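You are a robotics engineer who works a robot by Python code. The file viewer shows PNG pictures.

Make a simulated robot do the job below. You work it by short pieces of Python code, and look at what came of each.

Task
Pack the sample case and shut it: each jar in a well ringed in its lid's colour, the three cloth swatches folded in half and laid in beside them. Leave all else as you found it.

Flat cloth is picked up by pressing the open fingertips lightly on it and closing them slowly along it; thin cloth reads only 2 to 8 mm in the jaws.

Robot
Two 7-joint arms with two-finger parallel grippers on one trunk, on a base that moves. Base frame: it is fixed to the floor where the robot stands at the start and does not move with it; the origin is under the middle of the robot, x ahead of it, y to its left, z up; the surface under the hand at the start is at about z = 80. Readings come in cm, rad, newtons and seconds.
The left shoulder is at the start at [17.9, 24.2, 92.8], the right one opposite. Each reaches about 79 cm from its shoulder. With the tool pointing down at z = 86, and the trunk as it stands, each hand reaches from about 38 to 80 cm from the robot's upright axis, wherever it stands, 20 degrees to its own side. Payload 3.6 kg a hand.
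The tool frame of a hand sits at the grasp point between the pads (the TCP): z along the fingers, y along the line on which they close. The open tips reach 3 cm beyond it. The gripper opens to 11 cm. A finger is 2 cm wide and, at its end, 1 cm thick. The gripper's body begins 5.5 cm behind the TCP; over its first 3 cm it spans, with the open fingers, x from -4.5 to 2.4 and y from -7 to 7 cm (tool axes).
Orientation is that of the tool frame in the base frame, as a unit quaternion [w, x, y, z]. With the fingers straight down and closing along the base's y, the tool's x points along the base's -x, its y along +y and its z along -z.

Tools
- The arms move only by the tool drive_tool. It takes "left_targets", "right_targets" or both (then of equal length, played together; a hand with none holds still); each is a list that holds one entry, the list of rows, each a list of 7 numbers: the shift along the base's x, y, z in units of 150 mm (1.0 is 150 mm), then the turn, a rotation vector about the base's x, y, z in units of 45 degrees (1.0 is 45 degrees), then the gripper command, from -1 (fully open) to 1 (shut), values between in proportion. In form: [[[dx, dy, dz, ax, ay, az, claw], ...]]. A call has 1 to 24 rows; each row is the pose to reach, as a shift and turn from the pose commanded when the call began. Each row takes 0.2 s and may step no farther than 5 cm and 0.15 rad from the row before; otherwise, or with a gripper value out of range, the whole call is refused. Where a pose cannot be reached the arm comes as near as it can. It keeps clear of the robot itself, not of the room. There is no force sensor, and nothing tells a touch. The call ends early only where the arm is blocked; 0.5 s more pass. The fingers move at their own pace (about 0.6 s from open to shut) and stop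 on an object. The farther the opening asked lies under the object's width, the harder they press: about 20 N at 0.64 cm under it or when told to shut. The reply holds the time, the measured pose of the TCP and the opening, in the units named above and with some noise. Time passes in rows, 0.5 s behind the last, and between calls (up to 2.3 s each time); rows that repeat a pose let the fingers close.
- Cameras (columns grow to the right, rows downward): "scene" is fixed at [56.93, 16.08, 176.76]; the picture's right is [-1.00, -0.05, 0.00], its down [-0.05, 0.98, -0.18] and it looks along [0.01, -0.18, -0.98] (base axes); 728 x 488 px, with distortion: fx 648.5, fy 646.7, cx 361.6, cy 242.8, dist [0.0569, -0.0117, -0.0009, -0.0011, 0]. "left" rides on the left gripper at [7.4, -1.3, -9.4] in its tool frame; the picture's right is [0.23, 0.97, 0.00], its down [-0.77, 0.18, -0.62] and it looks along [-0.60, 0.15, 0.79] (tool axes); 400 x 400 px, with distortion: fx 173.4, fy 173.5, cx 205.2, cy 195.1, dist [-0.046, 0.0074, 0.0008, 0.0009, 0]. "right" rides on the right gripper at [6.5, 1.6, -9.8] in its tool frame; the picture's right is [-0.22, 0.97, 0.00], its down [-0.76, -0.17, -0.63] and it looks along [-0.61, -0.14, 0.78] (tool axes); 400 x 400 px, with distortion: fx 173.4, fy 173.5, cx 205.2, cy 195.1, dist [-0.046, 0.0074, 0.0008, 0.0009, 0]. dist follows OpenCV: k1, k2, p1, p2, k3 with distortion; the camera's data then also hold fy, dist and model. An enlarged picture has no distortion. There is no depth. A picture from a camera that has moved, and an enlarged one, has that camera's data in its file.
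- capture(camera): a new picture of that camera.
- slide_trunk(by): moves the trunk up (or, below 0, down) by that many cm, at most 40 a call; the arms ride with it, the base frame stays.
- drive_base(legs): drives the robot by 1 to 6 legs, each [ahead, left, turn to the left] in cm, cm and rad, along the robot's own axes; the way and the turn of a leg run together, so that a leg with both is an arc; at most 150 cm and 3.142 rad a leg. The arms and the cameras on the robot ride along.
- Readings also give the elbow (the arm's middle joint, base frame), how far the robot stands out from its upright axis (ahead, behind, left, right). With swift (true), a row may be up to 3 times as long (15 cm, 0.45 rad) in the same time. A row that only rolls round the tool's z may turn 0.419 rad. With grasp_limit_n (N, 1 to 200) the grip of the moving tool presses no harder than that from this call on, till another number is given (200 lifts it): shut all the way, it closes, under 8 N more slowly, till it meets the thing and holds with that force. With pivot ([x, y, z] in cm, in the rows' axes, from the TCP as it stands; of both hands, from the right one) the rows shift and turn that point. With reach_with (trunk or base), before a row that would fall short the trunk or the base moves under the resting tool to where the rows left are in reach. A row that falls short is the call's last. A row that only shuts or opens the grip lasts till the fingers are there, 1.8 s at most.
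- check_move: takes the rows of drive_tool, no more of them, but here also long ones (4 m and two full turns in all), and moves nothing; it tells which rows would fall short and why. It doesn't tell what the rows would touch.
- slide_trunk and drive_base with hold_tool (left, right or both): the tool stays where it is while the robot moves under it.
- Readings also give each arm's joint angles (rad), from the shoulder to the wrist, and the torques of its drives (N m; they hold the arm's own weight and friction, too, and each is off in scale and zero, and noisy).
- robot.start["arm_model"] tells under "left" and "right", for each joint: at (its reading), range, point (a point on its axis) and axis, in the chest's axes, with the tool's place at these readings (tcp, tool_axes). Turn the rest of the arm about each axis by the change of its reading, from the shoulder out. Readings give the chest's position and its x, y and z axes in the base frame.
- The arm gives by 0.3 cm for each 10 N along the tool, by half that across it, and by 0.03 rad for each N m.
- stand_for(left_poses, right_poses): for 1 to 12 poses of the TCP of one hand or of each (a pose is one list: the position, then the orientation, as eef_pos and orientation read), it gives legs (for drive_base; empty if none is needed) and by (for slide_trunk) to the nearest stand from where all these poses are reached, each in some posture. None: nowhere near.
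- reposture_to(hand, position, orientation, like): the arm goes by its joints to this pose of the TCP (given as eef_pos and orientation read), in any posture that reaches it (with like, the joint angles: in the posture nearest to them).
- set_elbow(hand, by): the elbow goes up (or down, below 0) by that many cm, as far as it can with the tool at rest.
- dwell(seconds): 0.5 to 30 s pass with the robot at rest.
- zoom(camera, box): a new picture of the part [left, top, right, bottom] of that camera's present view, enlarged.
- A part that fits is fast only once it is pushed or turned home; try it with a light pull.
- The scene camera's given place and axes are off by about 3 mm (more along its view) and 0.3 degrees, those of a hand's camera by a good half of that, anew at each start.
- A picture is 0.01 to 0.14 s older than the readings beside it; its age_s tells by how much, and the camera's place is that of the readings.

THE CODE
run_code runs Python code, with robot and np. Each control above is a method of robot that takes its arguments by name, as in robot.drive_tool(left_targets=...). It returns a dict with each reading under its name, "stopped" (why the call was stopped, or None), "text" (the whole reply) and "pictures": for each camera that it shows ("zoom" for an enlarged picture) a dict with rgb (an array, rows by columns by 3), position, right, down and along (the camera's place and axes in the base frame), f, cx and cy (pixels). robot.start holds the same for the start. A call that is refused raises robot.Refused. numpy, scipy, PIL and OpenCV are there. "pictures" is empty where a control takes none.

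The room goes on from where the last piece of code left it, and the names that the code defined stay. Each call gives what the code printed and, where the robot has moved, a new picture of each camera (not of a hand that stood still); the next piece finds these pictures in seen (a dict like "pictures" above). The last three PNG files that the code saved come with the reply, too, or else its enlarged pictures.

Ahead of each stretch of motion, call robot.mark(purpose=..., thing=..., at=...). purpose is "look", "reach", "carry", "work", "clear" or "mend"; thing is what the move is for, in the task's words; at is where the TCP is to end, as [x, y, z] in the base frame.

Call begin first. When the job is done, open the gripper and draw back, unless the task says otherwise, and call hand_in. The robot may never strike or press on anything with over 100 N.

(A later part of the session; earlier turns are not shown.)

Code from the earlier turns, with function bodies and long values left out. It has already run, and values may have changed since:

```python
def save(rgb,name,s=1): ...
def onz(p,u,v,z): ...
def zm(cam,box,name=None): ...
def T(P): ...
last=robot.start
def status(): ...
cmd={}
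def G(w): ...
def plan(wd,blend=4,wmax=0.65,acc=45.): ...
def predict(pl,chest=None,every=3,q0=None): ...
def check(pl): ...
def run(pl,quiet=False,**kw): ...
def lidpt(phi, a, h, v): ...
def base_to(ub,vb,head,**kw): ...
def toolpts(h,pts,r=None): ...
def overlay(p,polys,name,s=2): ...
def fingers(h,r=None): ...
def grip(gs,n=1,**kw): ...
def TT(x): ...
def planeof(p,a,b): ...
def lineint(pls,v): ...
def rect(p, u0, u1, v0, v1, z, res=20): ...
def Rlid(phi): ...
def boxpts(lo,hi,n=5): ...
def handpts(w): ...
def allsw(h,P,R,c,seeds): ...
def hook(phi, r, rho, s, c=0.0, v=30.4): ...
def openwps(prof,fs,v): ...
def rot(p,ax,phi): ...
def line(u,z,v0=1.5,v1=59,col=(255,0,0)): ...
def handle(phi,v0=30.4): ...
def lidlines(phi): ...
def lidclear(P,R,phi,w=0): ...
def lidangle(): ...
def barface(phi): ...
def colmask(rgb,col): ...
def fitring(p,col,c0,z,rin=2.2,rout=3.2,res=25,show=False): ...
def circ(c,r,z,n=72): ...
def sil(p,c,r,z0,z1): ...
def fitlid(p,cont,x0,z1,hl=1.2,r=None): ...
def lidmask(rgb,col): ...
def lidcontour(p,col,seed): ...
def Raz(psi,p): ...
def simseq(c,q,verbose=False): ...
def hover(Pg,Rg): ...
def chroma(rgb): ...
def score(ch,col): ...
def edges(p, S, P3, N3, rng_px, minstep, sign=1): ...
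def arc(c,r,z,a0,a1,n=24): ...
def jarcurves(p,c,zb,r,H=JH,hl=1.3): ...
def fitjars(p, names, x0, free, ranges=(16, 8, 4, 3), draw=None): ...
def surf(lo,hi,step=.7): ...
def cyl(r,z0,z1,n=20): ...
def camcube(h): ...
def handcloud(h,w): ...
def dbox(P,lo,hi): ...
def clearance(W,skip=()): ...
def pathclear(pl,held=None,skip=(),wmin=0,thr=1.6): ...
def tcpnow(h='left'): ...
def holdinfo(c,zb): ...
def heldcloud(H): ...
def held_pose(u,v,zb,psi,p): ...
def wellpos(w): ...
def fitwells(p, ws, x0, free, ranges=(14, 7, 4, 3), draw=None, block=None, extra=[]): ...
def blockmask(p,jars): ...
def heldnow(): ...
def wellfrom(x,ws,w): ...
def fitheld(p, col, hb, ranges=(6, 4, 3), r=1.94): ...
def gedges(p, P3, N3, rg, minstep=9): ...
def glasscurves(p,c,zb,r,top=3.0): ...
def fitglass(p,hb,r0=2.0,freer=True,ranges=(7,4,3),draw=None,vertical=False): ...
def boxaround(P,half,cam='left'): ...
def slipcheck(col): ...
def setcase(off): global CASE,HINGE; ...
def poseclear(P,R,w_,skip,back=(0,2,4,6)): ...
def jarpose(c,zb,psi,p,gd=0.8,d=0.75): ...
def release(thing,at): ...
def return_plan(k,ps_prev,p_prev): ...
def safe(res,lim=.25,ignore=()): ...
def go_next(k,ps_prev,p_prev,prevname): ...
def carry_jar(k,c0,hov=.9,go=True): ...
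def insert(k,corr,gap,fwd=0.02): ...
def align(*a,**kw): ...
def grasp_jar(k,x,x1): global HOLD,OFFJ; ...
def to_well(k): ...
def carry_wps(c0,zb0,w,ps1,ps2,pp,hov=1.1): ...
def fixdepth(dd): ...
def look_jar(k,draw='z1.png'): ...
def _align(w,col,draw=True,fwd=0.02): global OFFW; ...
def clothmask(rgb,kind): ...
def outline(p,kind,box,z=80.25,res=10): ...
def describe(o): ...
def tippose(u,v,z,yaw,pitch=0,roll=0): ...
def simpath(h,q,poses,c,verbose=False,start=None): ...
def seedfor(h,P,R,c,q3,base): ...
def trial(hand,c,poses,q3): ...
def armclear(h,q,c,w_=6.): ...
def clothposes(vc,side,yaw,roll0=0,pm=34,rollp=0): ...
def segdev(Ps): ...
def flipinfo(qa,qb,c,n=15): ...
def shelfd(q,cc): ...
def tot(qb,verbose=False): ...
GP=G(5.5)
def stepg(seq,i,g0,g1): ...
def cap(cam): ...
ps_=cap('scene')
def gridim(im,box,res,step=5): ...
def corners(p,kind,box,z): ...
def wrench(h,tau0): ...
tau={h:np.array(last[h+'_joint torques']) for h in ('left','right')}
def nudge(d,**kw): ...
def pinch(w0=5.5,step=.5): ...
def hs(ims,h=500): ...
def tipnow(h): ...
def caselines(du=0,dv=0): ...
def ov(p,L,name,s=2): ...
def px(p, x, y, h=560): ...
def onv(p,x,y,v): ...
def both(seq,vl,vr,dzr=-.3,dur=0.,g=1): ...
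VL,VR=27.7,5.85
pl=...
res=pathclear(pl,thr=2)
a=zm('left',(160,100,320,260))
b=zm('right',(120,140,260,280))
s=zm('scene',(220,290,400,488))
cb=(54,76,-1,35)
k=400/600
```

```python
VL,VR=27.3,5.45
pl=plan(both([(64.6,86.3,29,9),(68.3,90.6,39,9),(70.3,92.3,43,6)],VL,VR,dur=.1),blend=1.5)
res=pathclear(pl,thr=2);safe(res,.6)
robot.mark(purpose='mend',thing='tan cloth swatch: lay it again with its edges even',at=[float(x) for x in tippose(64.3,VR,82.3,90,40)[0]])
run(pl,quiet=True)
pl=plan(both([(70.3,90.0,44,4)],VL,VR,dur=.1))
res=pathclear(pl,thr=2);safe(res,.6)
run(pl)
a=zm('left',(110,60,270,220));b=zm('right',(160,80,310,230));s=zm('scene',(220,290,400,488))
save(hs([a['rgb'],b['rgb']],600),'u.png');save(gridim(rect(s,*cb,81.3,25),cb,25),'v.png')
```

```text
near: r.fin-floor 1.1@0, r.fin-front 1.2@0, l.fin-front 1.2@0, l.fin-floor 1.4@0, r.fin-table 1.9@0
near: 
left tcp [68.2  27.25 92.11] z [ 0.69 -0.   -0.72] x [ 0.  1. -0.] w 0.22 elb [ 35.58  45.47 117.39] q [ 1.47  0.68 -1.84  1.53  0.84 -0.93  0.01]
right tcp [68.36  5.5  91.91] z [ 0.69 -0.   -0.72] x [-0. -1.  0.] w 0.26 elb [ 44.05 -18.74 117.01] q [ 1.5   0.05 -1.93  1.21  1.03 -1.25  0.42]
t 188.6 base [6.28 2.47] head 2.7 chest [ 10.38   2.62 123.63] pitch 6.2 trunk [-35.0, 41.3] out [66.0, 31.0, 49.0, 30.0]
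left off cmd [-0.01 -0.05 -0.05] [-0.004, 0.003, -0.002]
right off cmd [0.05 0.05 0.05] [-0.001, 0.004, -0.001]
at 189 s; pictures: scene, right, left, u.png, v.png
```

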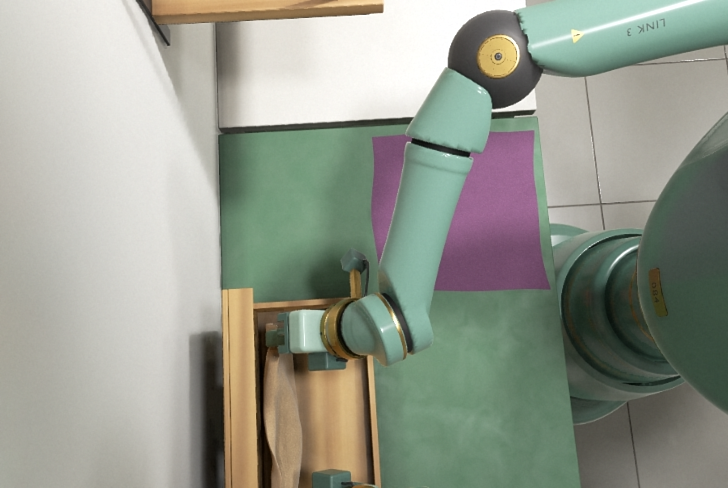

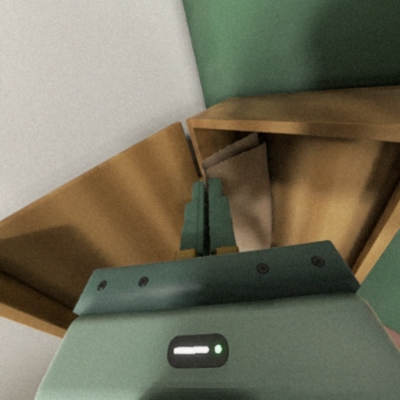

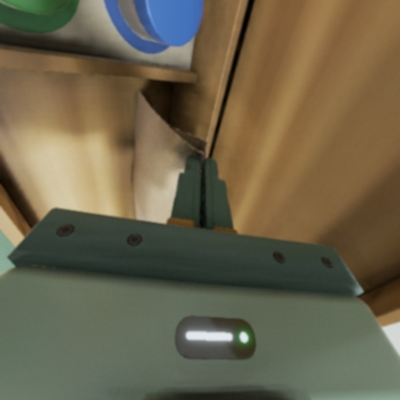

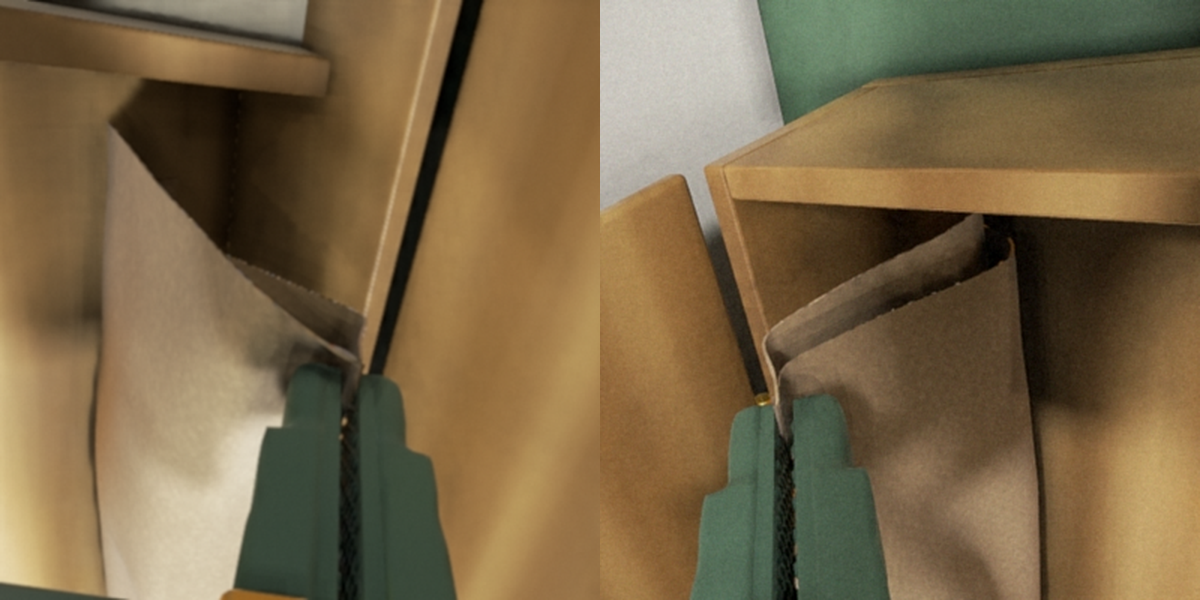

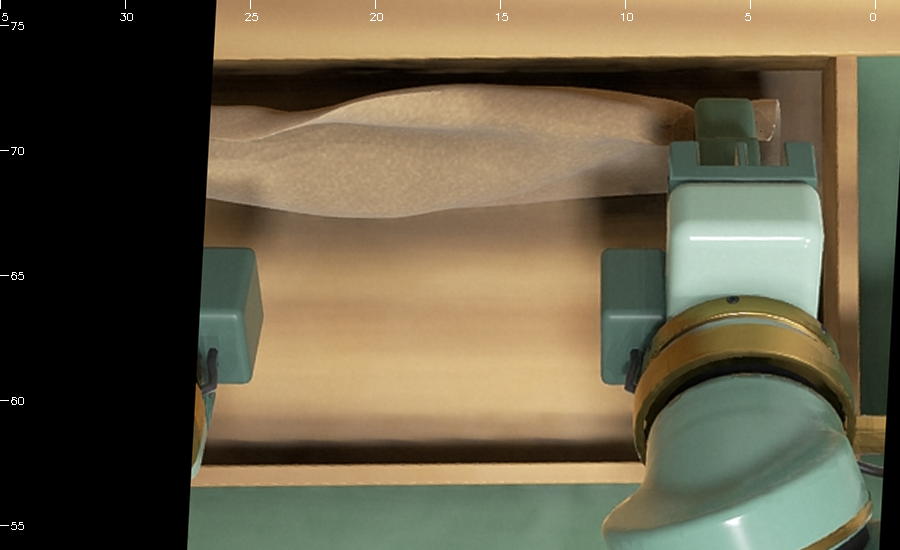

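```python
for z in (81,81.5,82.5): print('L front corner',T(onz(a,110*k,122*k,z)))
for z in (80.7,81.2): print('R front',T(onz(b,392*k,230*k,z)),T(onz(b,414*k,250*k,z+.5)),'R back',T(onz(b,382*k,215*k,z)))
a2=zm('left',(120,70,220,170));b2=zm('right',(220,110,290,180))
f_=lambda im:np.clip((im/255.)**.6*255,0,255).astype(np.uint8)
save(hs([f_(a2['rgb']),f_(b2['rgb'])],600),'u.png')
```

```text
L front corner [69.49 30.72 81.  ]
L front corner [69.23 30.83 81.5 ]
L front corner [68.71 31.05 82.5 ]
R front [70.46  4.36 80.7 ] [69.5   4.67 81.2 ] R back [70.77  3.94 80.7 ]
R front [70.16  4.14 81.2 ] [69.22  4.42 81.7 ] R back [70.46  3.73 81.2 ]
at 189 s; pictures: u.png
```

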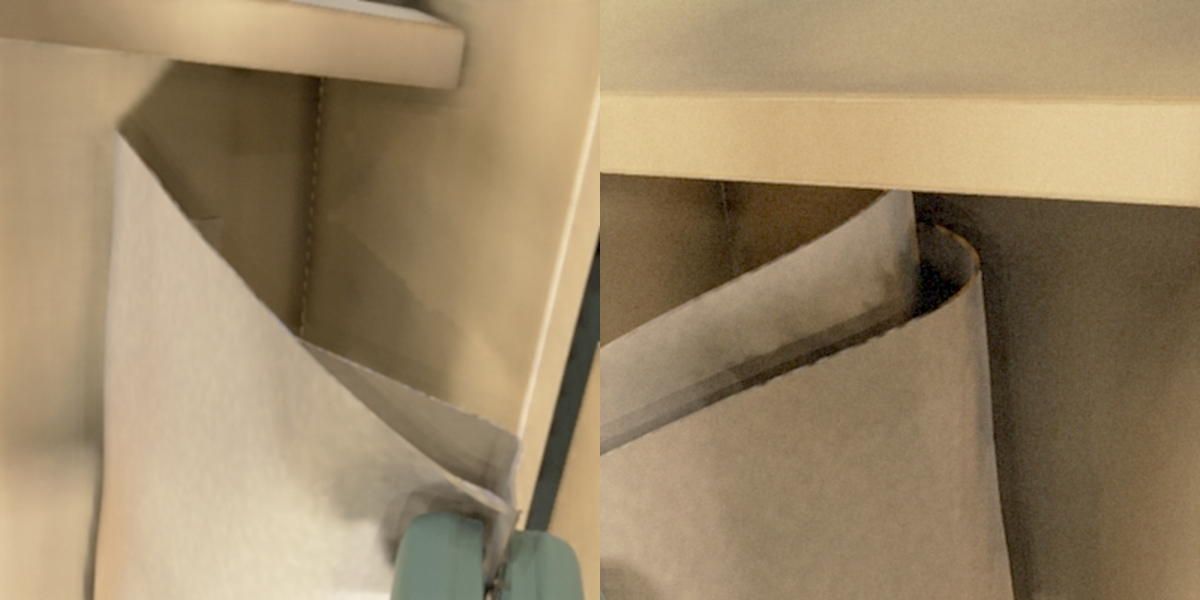

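```python
pl=plan(both([(68.6,87.3,44,6),(66.2,84.6,42,6),(63.7,82.5,37,5)],VL,VR,dur=.1),blend=1.5)
res=pathclear(pl,thr=2);safe(res,.5)
robot.mark(purpose='carry',thing='tan cloth swatch, folded, into the case',at=[float(x) for x in pl['right'][-1][0]])
run(pl)
a=zm('left',(120,80,300,260));b=zm('right',(140,120,280,260));s=zm('scene',(220,290,400,488))
save(hs([f_(a['rgb']),f_(b['rgb'])],600),'u.png')
save(np.hstack([gridim(rect(a,54,76,20,36,81.2,22),(54,76,20,36),22),gridim(rect(s,54,76,-1,28,81.3,22),(54,76,-1,28),22)]),'v.png')
```

```text
near: r.fin-floor 0.7@9, r.body-rside 1.0@6, l.fin-floor 1.0@9, r.fin-table 1.5@9, r.fin-front 1.6@9, l.fin-front 1.7@9, l.fin-table 1.8@9, r.body-front 1.9@7, r.fin-rside 1.9@7
left tcp [61.84 27.24 84.84] z [ 0.6  0.  -0.8] x [0. 1. 0.] w 0.22 elb [ 33.86  46.23 114.31] q [ 1.34  0.71 -1.86  1.61  0.79 -0.97  0.09]
right tcp [61.94  5.45 84.6 ] z [ 0.6  0.  -0.8] x [ 0. -1. -0.] w 0.26 elb [ 43.02 -19.   113.41] q [ 1.39  0.05 -1.97  1.28  1.01 -1.28  0.52]
t 191.2 base [6.28 2.47] head 2.7 chest [ 10.37   2.6  123.69] pitch 6.1 trunk [-35.0, 41.3] out [59.0, 31.0, 50.0, 31.0]
left off cmd [-0.05 -0.06 -0.06] [0.003, 0.003, -0.002]
right off cmd [-0.05 -0.    0.  ] [-0.0, 0.003, 0.0]
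at 191 s; pictures: scene, right, left, u.png, v.png
```

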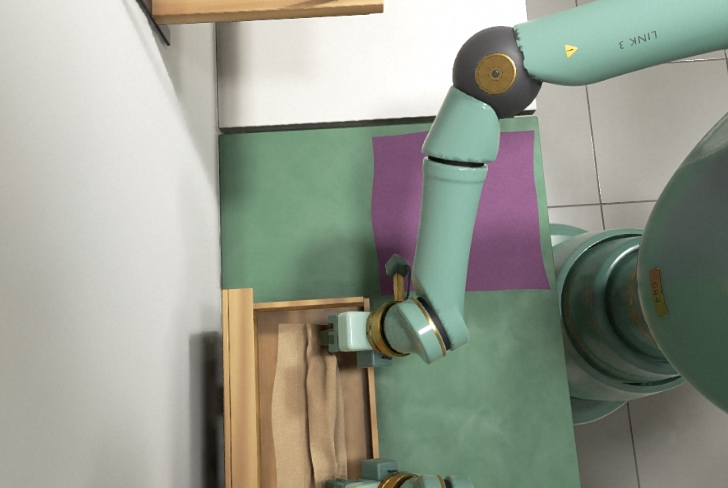

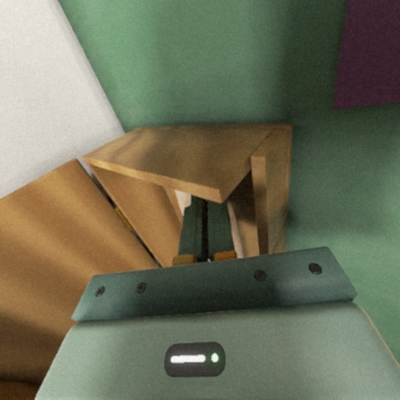

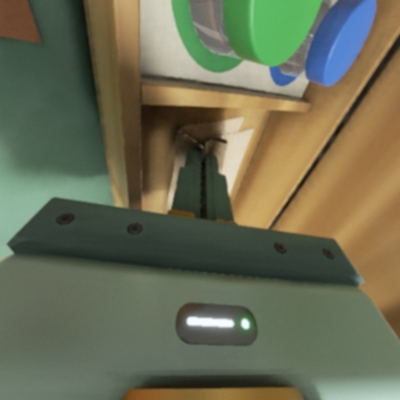

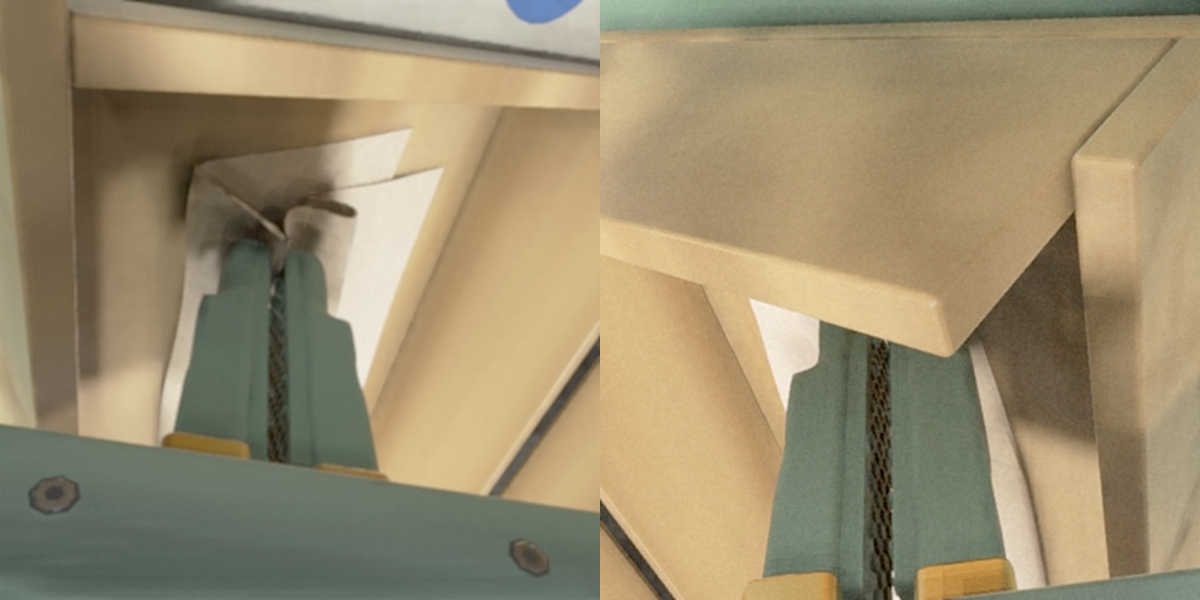

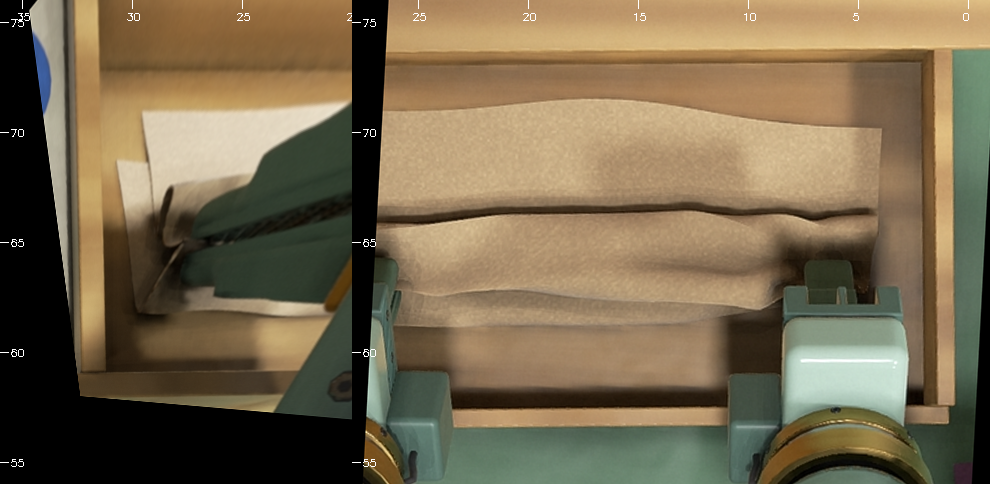

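```python
robot.mark(purpose='mend',thing='tan cloth swatch: free the kink at the left fingertip',at=[float(x) for x in cmd['left'][0]])
grip({'left':G(.9)});status()
a=zm('left',(150,90,270,210));save(f_(a['rgb']),'u.png',2)
```

```text
left tcp [61.9  27.28 84.87] z [ 0.6  0.  -0.8] x [0. 1. 0.] w 0.84 elb [ 33.94  46.21 114.31] q [ 1.34  0.71 -1.86  1.61  0.79 -0.97  0.09]
right tcp [61.94  5.49 84.6 ] z [ 0.6  0.  -0.8] x [ 0. -1. -0.] w 0.26 elb [ 43.02 -19.   113.41] q [ 1.39  0.05 -1.97  1.28  1.01 -1.28  0.52]
t 191.7 base [6.28 2.47] head 2.7 chest [ 10.37   2.61 123.69] pitch 6.1 trunk [-35.0, 41.3] out [60.0, 31.0, 50.0, 31.0]
at 192 s; pictures: scene, left, u.png
```

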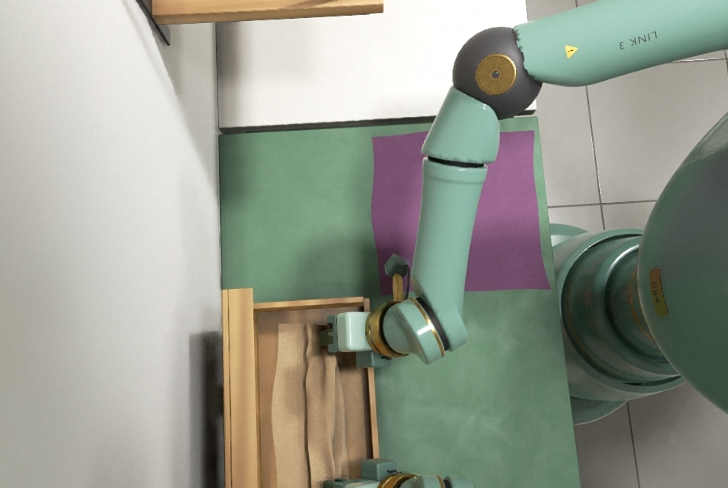

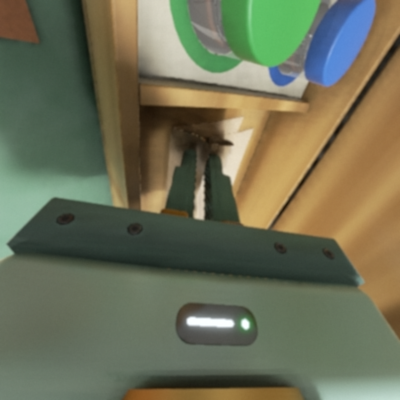

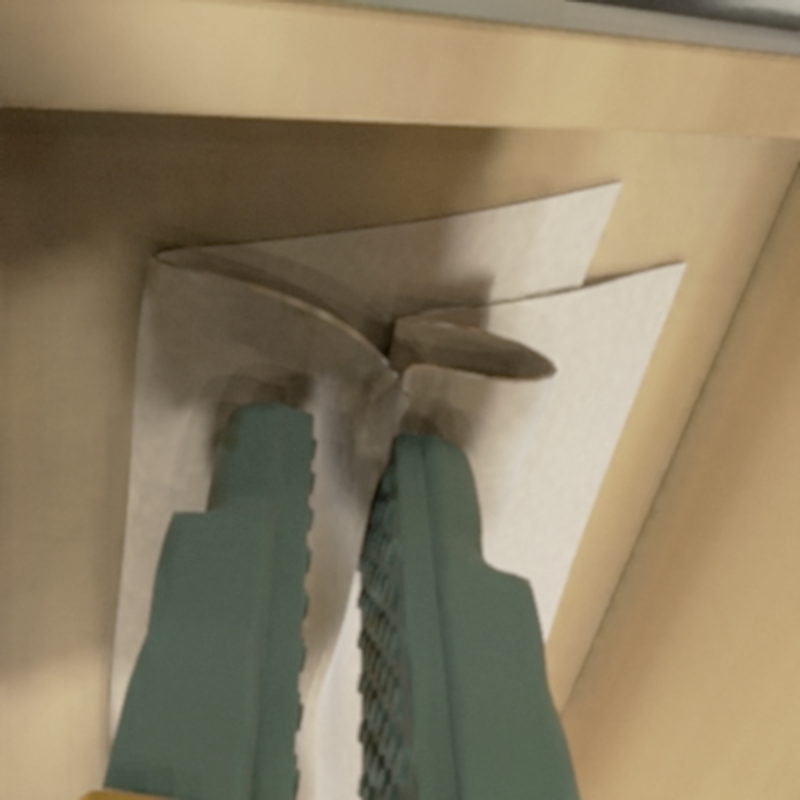

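```python
P,R,g=cmd['left'];P2=P+.45*R[:,2]
run({'left':[(P+.25*R[:,2],R,g),(P2,R,g),(P2,R,1.),(P2+[0,0,.01],R,1.)]})
a=zm('left',(150,90,270,210));save(f_(a['rgb']),'u.png',2)
```

```text
left tcp [62.17 27.31 84.49] z [ 0.61  0.   -0.8 ] x [0. 1. 0.] w 0.24 elb [ 33.93  46.11 114.  ] q [ 1.33  0.71 -1.86  1.59  0.77 -0.96  0.09]
right tcp [61.95  5.47 84.6 ] z [ 0.6  0.  -0.8] x [ 0. -1. -0.] w 0.26 elb [ 43.02 -19.   113.41] q [ 1.39  0.05 -1.97  1.28  1.01 -1.28  0.52]
t 192.9 base [6.28 2.47] head 2.7 chest [ 10.37   2.61 123.69] pitch 6.1 trunk [-35.0, 41.3] out [60.0, 31.0, 49.0, 31.0]
left off cmd [ 0.01  0.01 -0.06] [0.002, -0.004, -0.002]
at 193 s; pictures: scene, left, u.png
```

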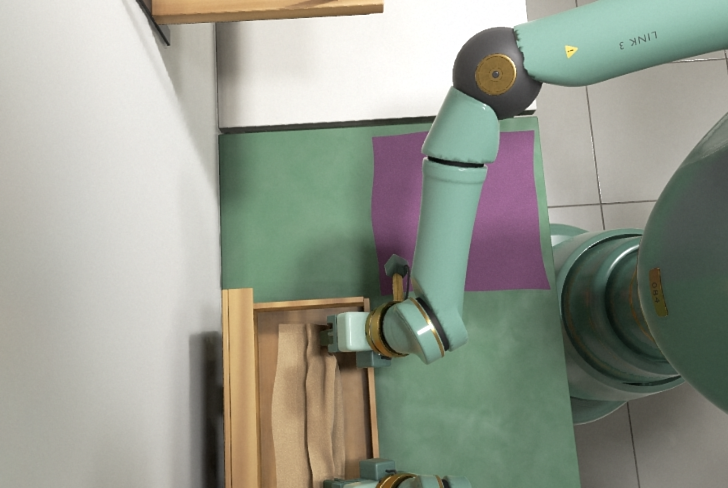

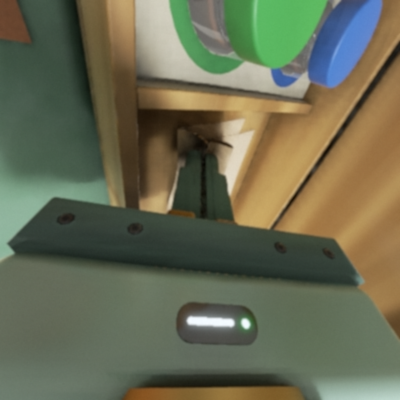

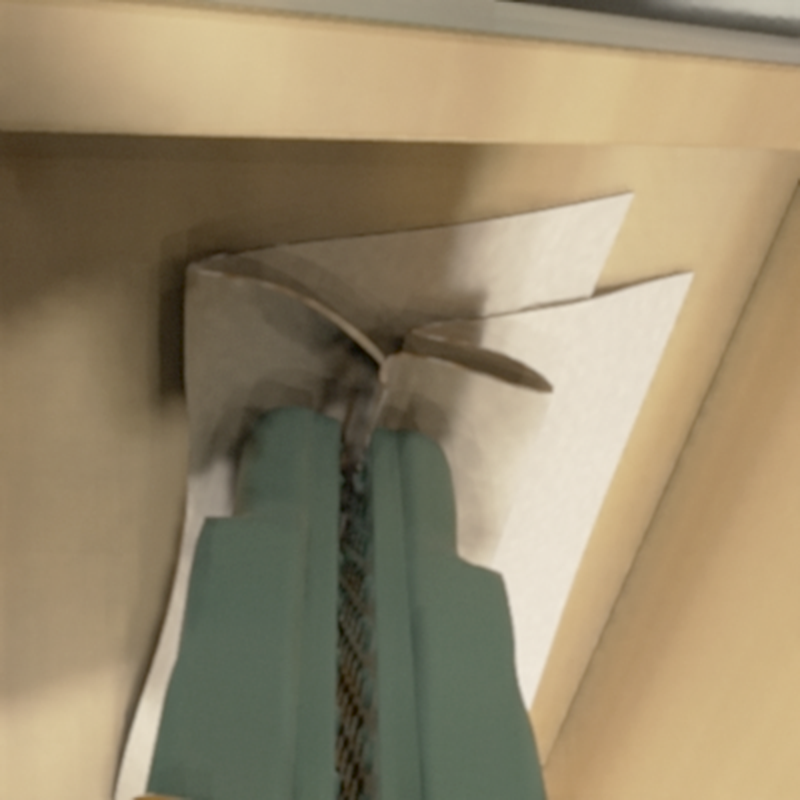

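```python
pl=plan(both([(63.6,83.7,35,4),(61.9,84.3,28,4)],VL,VR,dur=.1),blend=1.)
res=pathclear(pl,thr=1.5);safe(res,.4)
run(pl)
def lookcase():
    global a,b,s
    a=zm('left',(140,80,300,240));b=zm('right',(140,120,280,260));s=zm('scene',(220,290,400,488))
    save(hs([f_(a['rgb']),f_(b['rgb'])],600),'u.png')
    save(np.hstack([gridim(rect(a,54,76,20,36,81.2,22),(54,76,20,36),22),gridim(rect(s,54,76,-1,28,81.3,22),(54,76,-1,28),22)]),'v.png')
lookcase()
```

```text
near: l.fin-floor 0.8@0, r.fin-floor 0.8@0, r.body-rside 1.1@0
left tcp [60.52 27.24 86.9 ] z [ 0.47 -0.   -0.88] x [ 0.  1. -0.] w 0.24 elb [ 34.62  46.55 117.19] q [ 1.46  0.72 -1.91  1.65  1.1  -1.03 -0.04]
right tcp [60.59  5.49 86.71] z [ 0.47  0.   -0.88] x [-0. -1. -0.] w 0.26 elb [ 43.63 -19.88 115.1 ] q [ 1.44  0.08 -1.91  1.33  1.25 -1.33  0.4 ]
t 194.4 base [6.28 2.47] head 2.7 chest [ 10.38   2.62 123.68] pitch 6.1 trunk [-35.0, 41.3] out [58.0, 31.0, 50.0, 31.0]
left off cmd [ 0.03 -0.06 -0.05] [0.0, -0.003, -0.002]
right off cmd [-0.    0.04  0.06] [0.004, 0.001, -0.001]
at 194 s; pictures: scene, right, left, u.png, v.png
```

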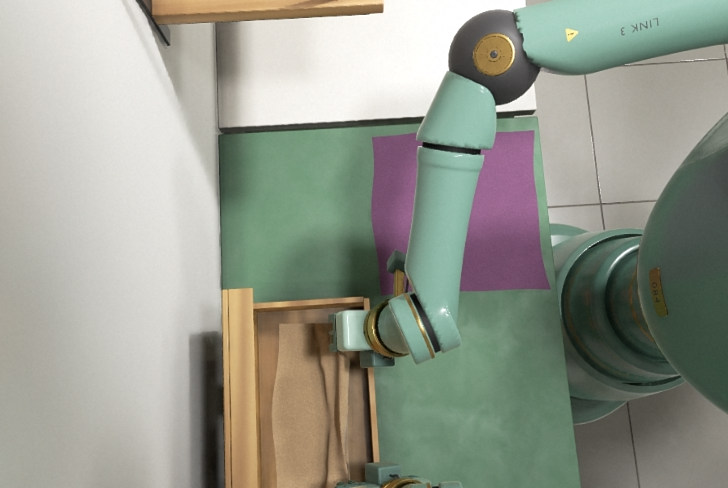

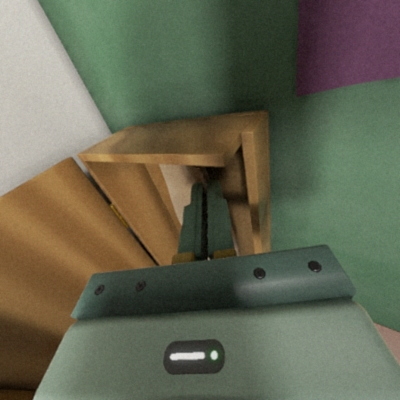

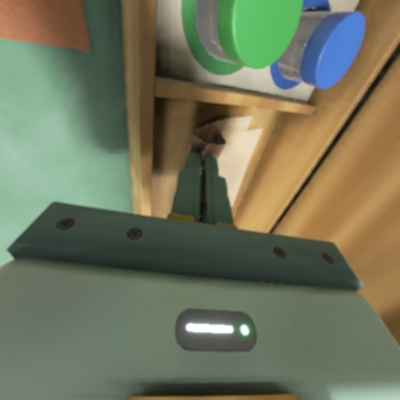

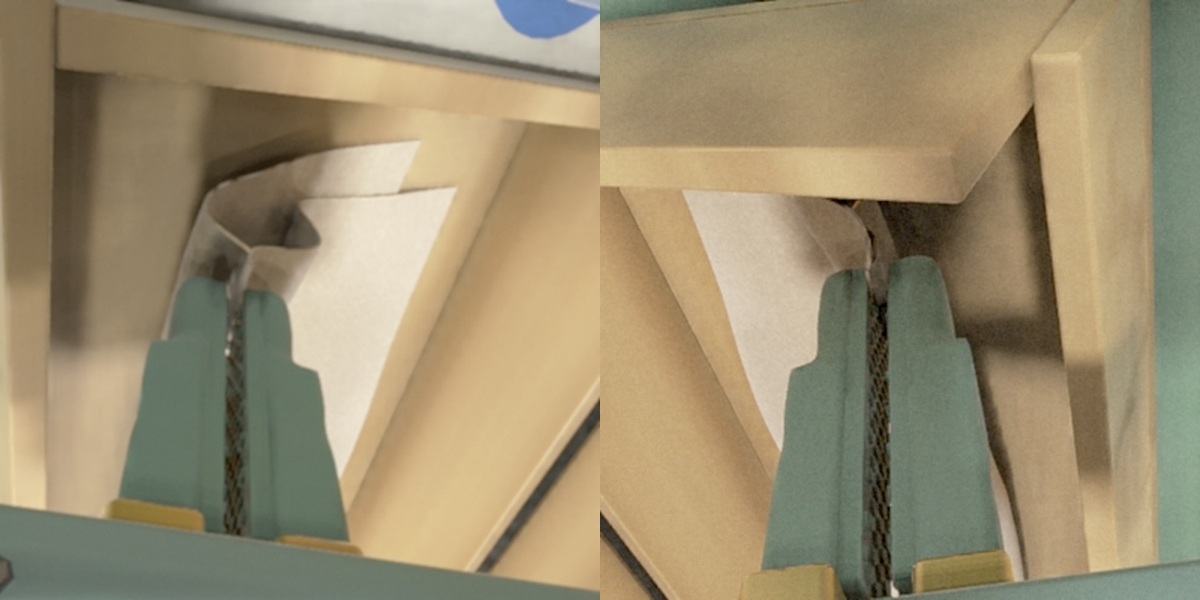

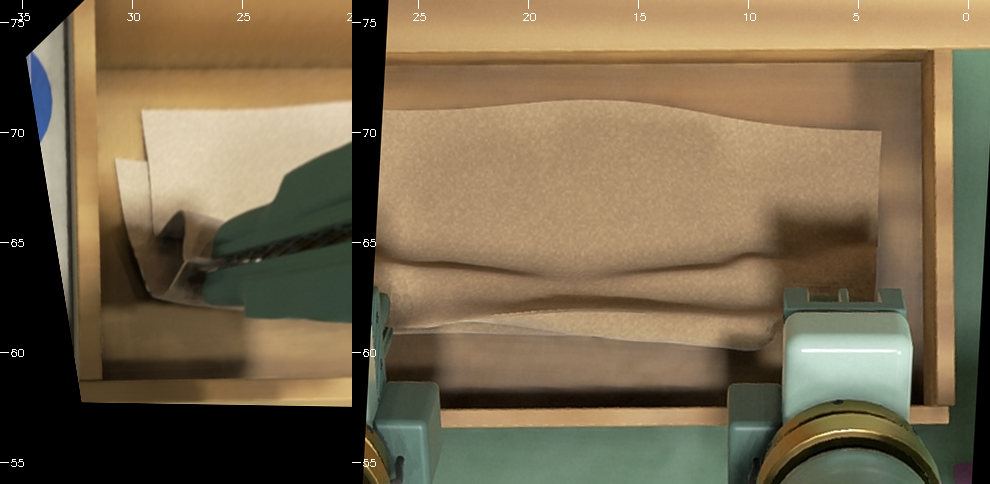

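```python
pl=plan({'left':[(*tippose(60.9,VL,84.2,-90,22),1,4),(*tippose(60.1,VL,83.5,-90,15),1,4)],'right':[(*tippose(61.5,VR,83.6,90,24),1,4),(*tippose(61.0,VR,82.8,90,19),1,4)]},blend=.6)
res=pathclear(pl,thr=1.5,wmin=1.2);safe(res,.3)
robot.mark(purpose='carry',thing='tan cloth swatch, folded, into the case',at=[float(x) for x in pl['right'][-1][0]])
run(pl);lookcase()
```

```text
near: r.fin-front 0.1@3, l.fin-front 0.4@3, r.fin-floor 1.4@3
Traceback (most recent call last):
  File "code123", line 2, in <module>
    res=pathclear(pl,thr=1.5,wmin=1.2);safe(res,.3)
                                       ~~~~^^^^^^^^
  File "code69", line 8, in safe
    bad=[(k,v) for k,v in res.items() if v[0]<lim and k not in ignore];assert not bad,bad
                                                                              ^^^^^^^
AssertionError: [(('r.fin', 'front'), (np.float64(0.1191645860815882), 3))]
at 194 s; pictures: none, as the robot has not moved
```

```python
pl=plan({'left':[(*tippose(60.9,VL,84.2,-90,21),1,4),(*tippose(60.2,VL,83.6,-90,14),1,4)],'right':[(*tippose(61.5,VR,83.8,90,22),1,4),(*tippose(61.1,VR,83.3,90,15),1,4)]},blend=.6)
res=pathclear(pl,thr=1.5,wmin=1.2);safe(res,.4)
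robot.mark(purpose='carry',thing='tan cloth swatch, folded, into the case',at=[float(x) for x in pl['right'][-1][0]])
run(pl);lookcase()
```

```text
near: l.fin-front 0.6@3, r.fin-front 0.8@3
left tcp [59.44 27.27 86.46] z [ 0.24 -0.   -0.97] x [ 0.  1. -0.] w 0.24 elb [ 36.05  44.99 118.11] q [ 1.51  0.66 -1.93  1.52  1.52 -1.12 -0.28]
right tcp [60.25  5.51 86.27] z [ 0.26  0.   -0.97] x [-0. -1. -0.] w 0.26 elb [ 43.42 -18.95 114.81] q [ 1.42  0.06 -1.83  1.18  1.54 -1.36  0.14]
t 195.8 base [6.28 2.47] head 2.7 chest [ 10.37   2.63 123.68] pitch 6.1 trunk [-35.0, 41.3] out [58.0, 31.0, 48.0, 30.0]
left off cmd [-0.03 -0.03 -0.05] [-0.002, -0.003, -0.001]
right off cmd [-0.08  0.06  0.07] [0.003, 0.003, -0.004]
at 196 s; pictures: scene, right, left, u.png, v.png
```

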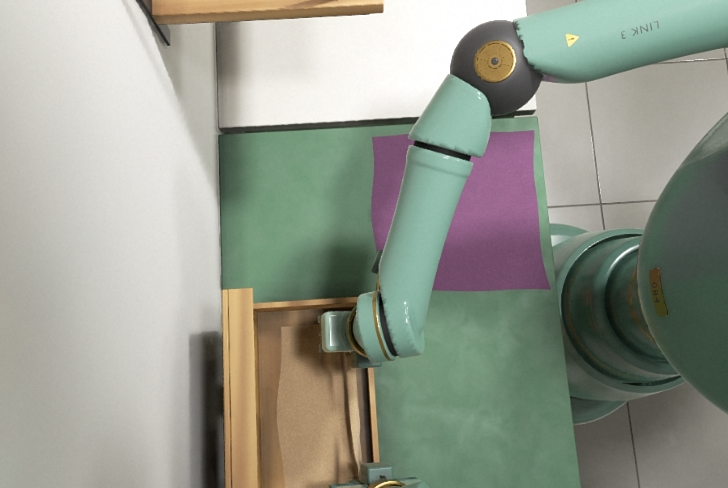

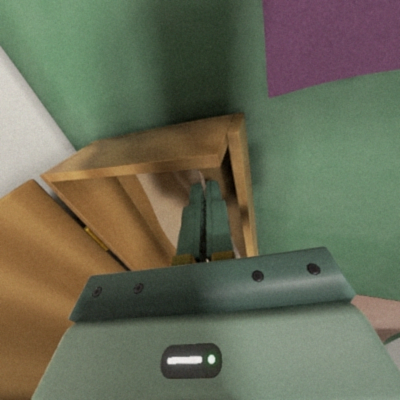

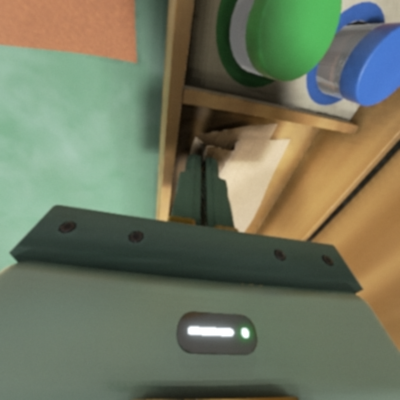

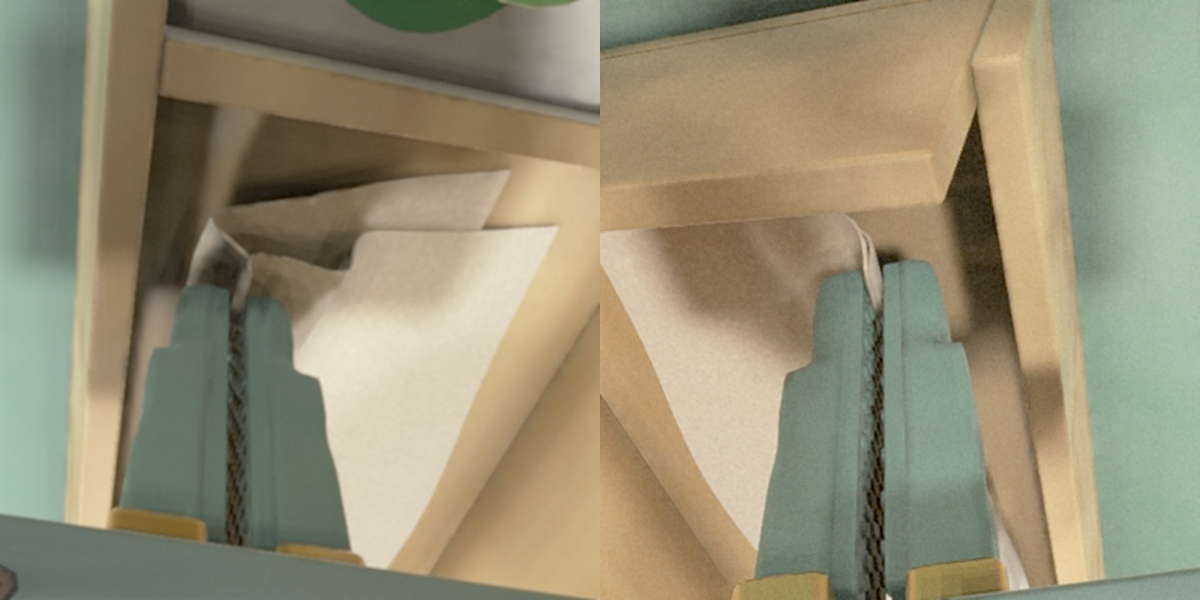

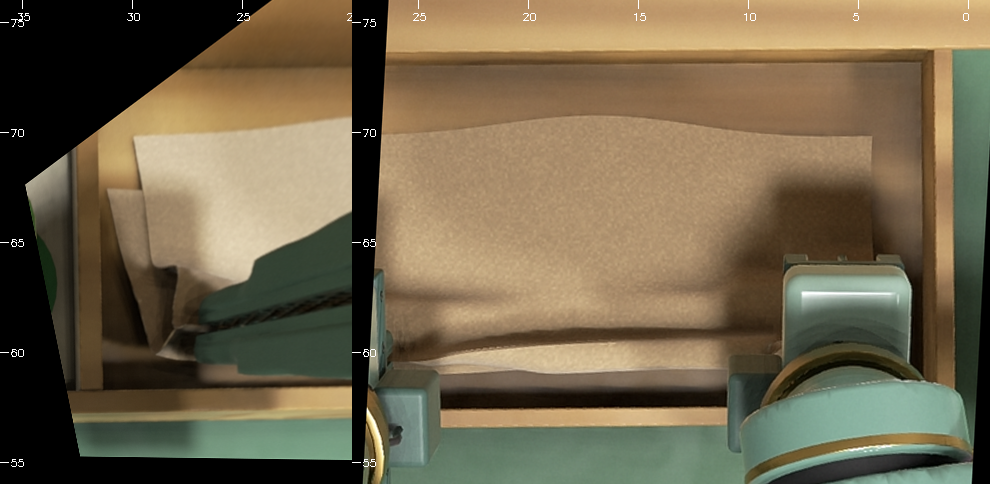

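```python
def letgo(thing):
    robot.mark(purpose='clear',thing=thing,at=[float(x) for x in cmd['right'][0]-3.5*cmd['right'][1][:,2]])
    grip({'left':G(1.2),'right':G(1.2)})
def away(hl,hr,gi=5):
    w={}
    for h,hv,yaw in (('left',hl,-90),('right',hr,90)):
        P,R,g=cmd[h];t=tipnow(h);v1=t[1]+(-1 if hv[1]<t[1] else 1)*1.0
        w[h]=[(P-3.2*R[:,2],R,g,6),(*tippose(54.5,v1,90.5,yaw,10),g,16),(*tippose(hv[0]+1,hv[1],hv[2]+3.5,hv[3],0,hv[4] if len(hv)>4 else 0),g,20),(*tippose(*hv[:4],0,hv[4] if len(hv)>4 else 0),g,10)]
    pl=plan(w,blend=3)
    for h in pl: pl[h]=stepg(pl[h],gi,G(1.2),GP)
    return pl
letgo('tan cloth swatch, now in the case')
pl=away((43.1,-1.2,84.5,-90),(42.8,-23.5,84.3,90),6)
predict(pl);res=pathclear(pl,thr=2);safe(res,.4)
robot.mark(purpose='reach',thing='purple cloth swatch, both ends of its middle line',at=[float(x) for x in tippose(42.8,-23.5,79.8,90)[0]])
run(pl)
s=zm('scene',(220,290,400,488));save(gridim(rect(s,54,76,-1,28,81.3,28),(54,76,-1,28),28),'v.png')
```

```text
left 16 rows; elbow vmax 47.2, min margin 0.39, max err 0.02 end q [ 1.54 -0.01 -1.98  1.61  1.8  -1.39  0.46] elb [ 41.92  25.36 117.96]
right 16 rows; elbow vmax -19.2, min margin 0.36, max err 0.01 end q [ 1.46  1.08 -1.94  2.14  1.55 -1.38  0.03] elb [ 31.13 -46.87 118.79]
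near: l.fin-front 0.6@1, r.fin-front 1.0@0
left tcp [43.12 -1.22 87.5 ] z [ 0.  0. -1.] x [0. 1. 0.] w 5.54 elb [ 41.95  25.34 117.99] q [ 1.54 -0.01 -1.98  1.62  1.8  -1.39  0.46]
right tcp [ 42.71 -23.46  87.35] z [-0.  0. -1.] x [ 0. -1. -0.] w 5.5 elb [ 31.37 -46.83 119.3 ] q [ 1.5   1.08 -1.99  2.14  1.55 -1.35  0.03]
t 200.2 base [6.28 2.47] head 2.7 chest [ 10.35   2.58 123.58] pitch 6.2 trunk [-35.0, 41.3] out [43.0, 31.0, 30.0, 57.0]
left off cmd [ 0.02 -0.02  0.  ] [0.001, -0.001, -0.003]
right off cmd [-0.09  0.04  0.05] [0.001, 0.001, 0.0]
at 200 s; pictures: scene, right, left, v.png
```

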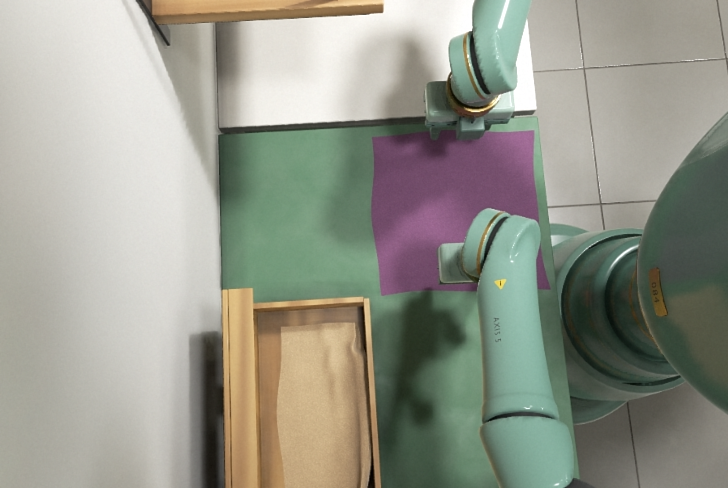

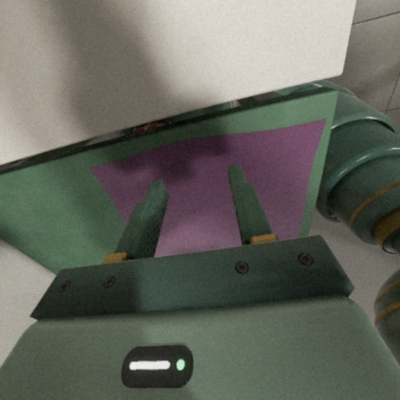

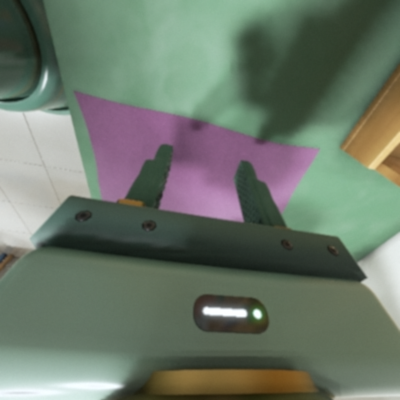

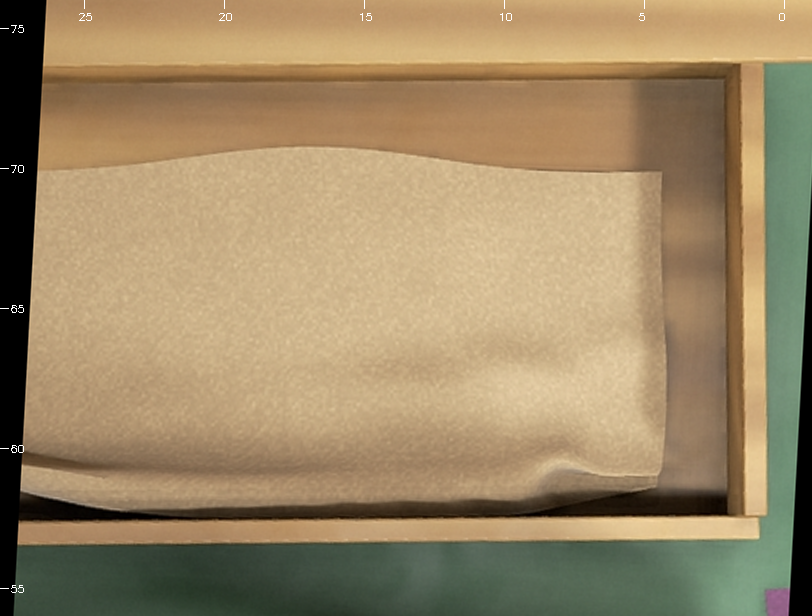

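```python
pbox=(26,58,-29,4)
def endinfo(p,kind,box,z,side,vp):
    o=outline(p,kind,box,z,20);c=o.mean(0)
    f=o[np.argmax((o-c)@(1,side*1.5))];n=o[np.argmax((o-c)@(-1,side*1.5))]
    print('  far',f.round(2),'near',n.round(2),'len %.2f mid %.2f yaw %.1f'%(np.linalg.norm(f-n),(f[0]+n[0])/2,np.degrees(np.arctan2(f[1]-n[1],f[0]-n[0]))))
    for v in (vp+side,vp,vp-2*side,vp-4*side):
        s=o[abs(o[:,1]-v)<.1]
        if len(s): print('   v %.1f: u %.2f..%.2f mid %.2f len %.2f'%(v,s[:,0].min(),s[:,0].max(),(s[:,0].min()+s[:,0].max())/2,np.ptp(s[:,0])))
    s=o[abs(o[:,0]-(f[0]+n[0])/2)<.1];print('   edge at mid: v %.2f'%(s[:,1].max() if side>0 else s[:,1].min()))
pl3,pr3=seen['left'],seen['right']
print('L');endinfo(pl3,'purple',pbox,79.85,1,-1.2);print('R');endinfo(pr3,'purple',pbox,79.9,-1,-23.5)
save(np.hstack([gridim(rect(p,*pbox,79.9,14),pbox,14) for p in (pl3,pr3,ps_)]),'v.png')
```

```text
L
  far [55.25  0.75] near [30.55  0.9 ] len 24.70 mid 42.90 yaw -0.3
   v -0.2: u 30.70..55.45 mid 43.08 len 24.75
   v -1.2: u 30.90..55.45 mid 43.17 len 24.55
   v -3.2: u 31.15..55.45 mid 43.30 len 24.30
   v -5.2: u 31.35..55.55 mid 43.45 len 24.20
   edge at mid: v 0.70
R
  far [ 54.8 -25. ] near [ 30.05 -24.65] len 24.75 mid 42.42 yaw -0.8
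   v -24.5: u 30.00..54.85 mid 42.42 len 24.85
   v -23.5: u 30.15..54.85 mid 42.50 len 24.70
   v -21.5: u 30.45..54.75 mid 42.60 len 24.30
   v -19.5: u 30.70..54.90 mid 42.80 len 24.20
   edge at mid: v -25.45
at 200 s; pictures: v.png
```

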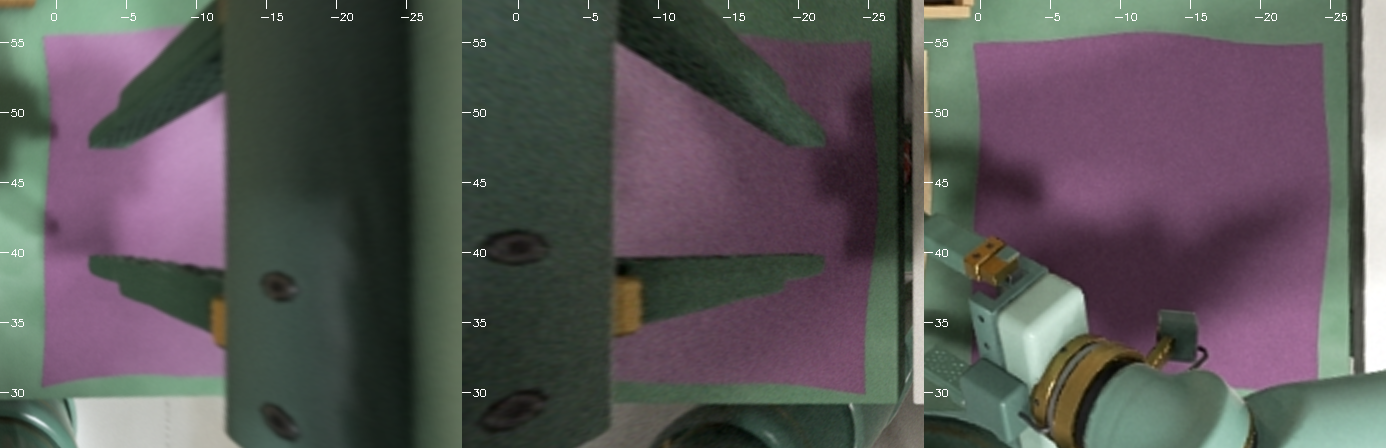

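```python
def touch(l,r,thing):
    global tau
    tau={h:np.array(last[h+'_joint torques']) for h in ('left','right')}
    w={}
    for h,x in (('left',l),('right',r)):
        w[h]=[(*tippose(x[0],x[1],x[2]+1.1,*x[3:]),GP,8),(*tippose(*x),GP,2.5)]
    pl=plan(w,blend=.3)
    robot.mark(purpose='reach',thing=thing,at=[float(x) for x in w['right'][1][0]])
    run(pl)
    for h in tau: print(h,*wrench(h,tau[h]))
touch((43.1,-1.35,79.92,-90.5),(42.6,-23.4,79.55,89.3),'purple cloth swatch, both ends of its middle line')
```

```text
left tcp [43.05 -1.39 83.07] z [ 0.  0. -1.] x [0.01 1.   0.  ] w 5.54 elb [ 41.17  24.54 114.79] q [ 1.44 -0.04 -2.01  1.51  1.71 -1.34  0.41]
right tcp [ 42.54 -23.42  82.91] z [-0.  0. -1.] x [-0.01 -1.   -0.  ] w 5.5 elb [ 32.19 -45.81 117.01] q [ 1.39  1.02 -2.    2.04  1.43 -1.26  0.02]
t 201.7 base [6.28 2.47] head 2.7 chest [ 10.26   2.62 123.63] pitch 6.1 trunk [-35.0, 41.3] out [43.0, 31.0, 30.0, 56.0]
left off cmd [-0.05 -0.04  0.15] [0.001, -0.001, -0.002]
right off cmd [-0.06 -0.02  0.36] [-0.0, 0.003, 0.004]
left [0.18 1.53 4.59] [-1.26 -0.86 -1.14 -0.2   0.24 -0.02 -0.07]
right [1.46 0.32 5.71] [-2.11  0.05 -2.15 -0.27  0.14  0.06 -0.1 ]
at 202 s; pictures: scene, right, left
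```

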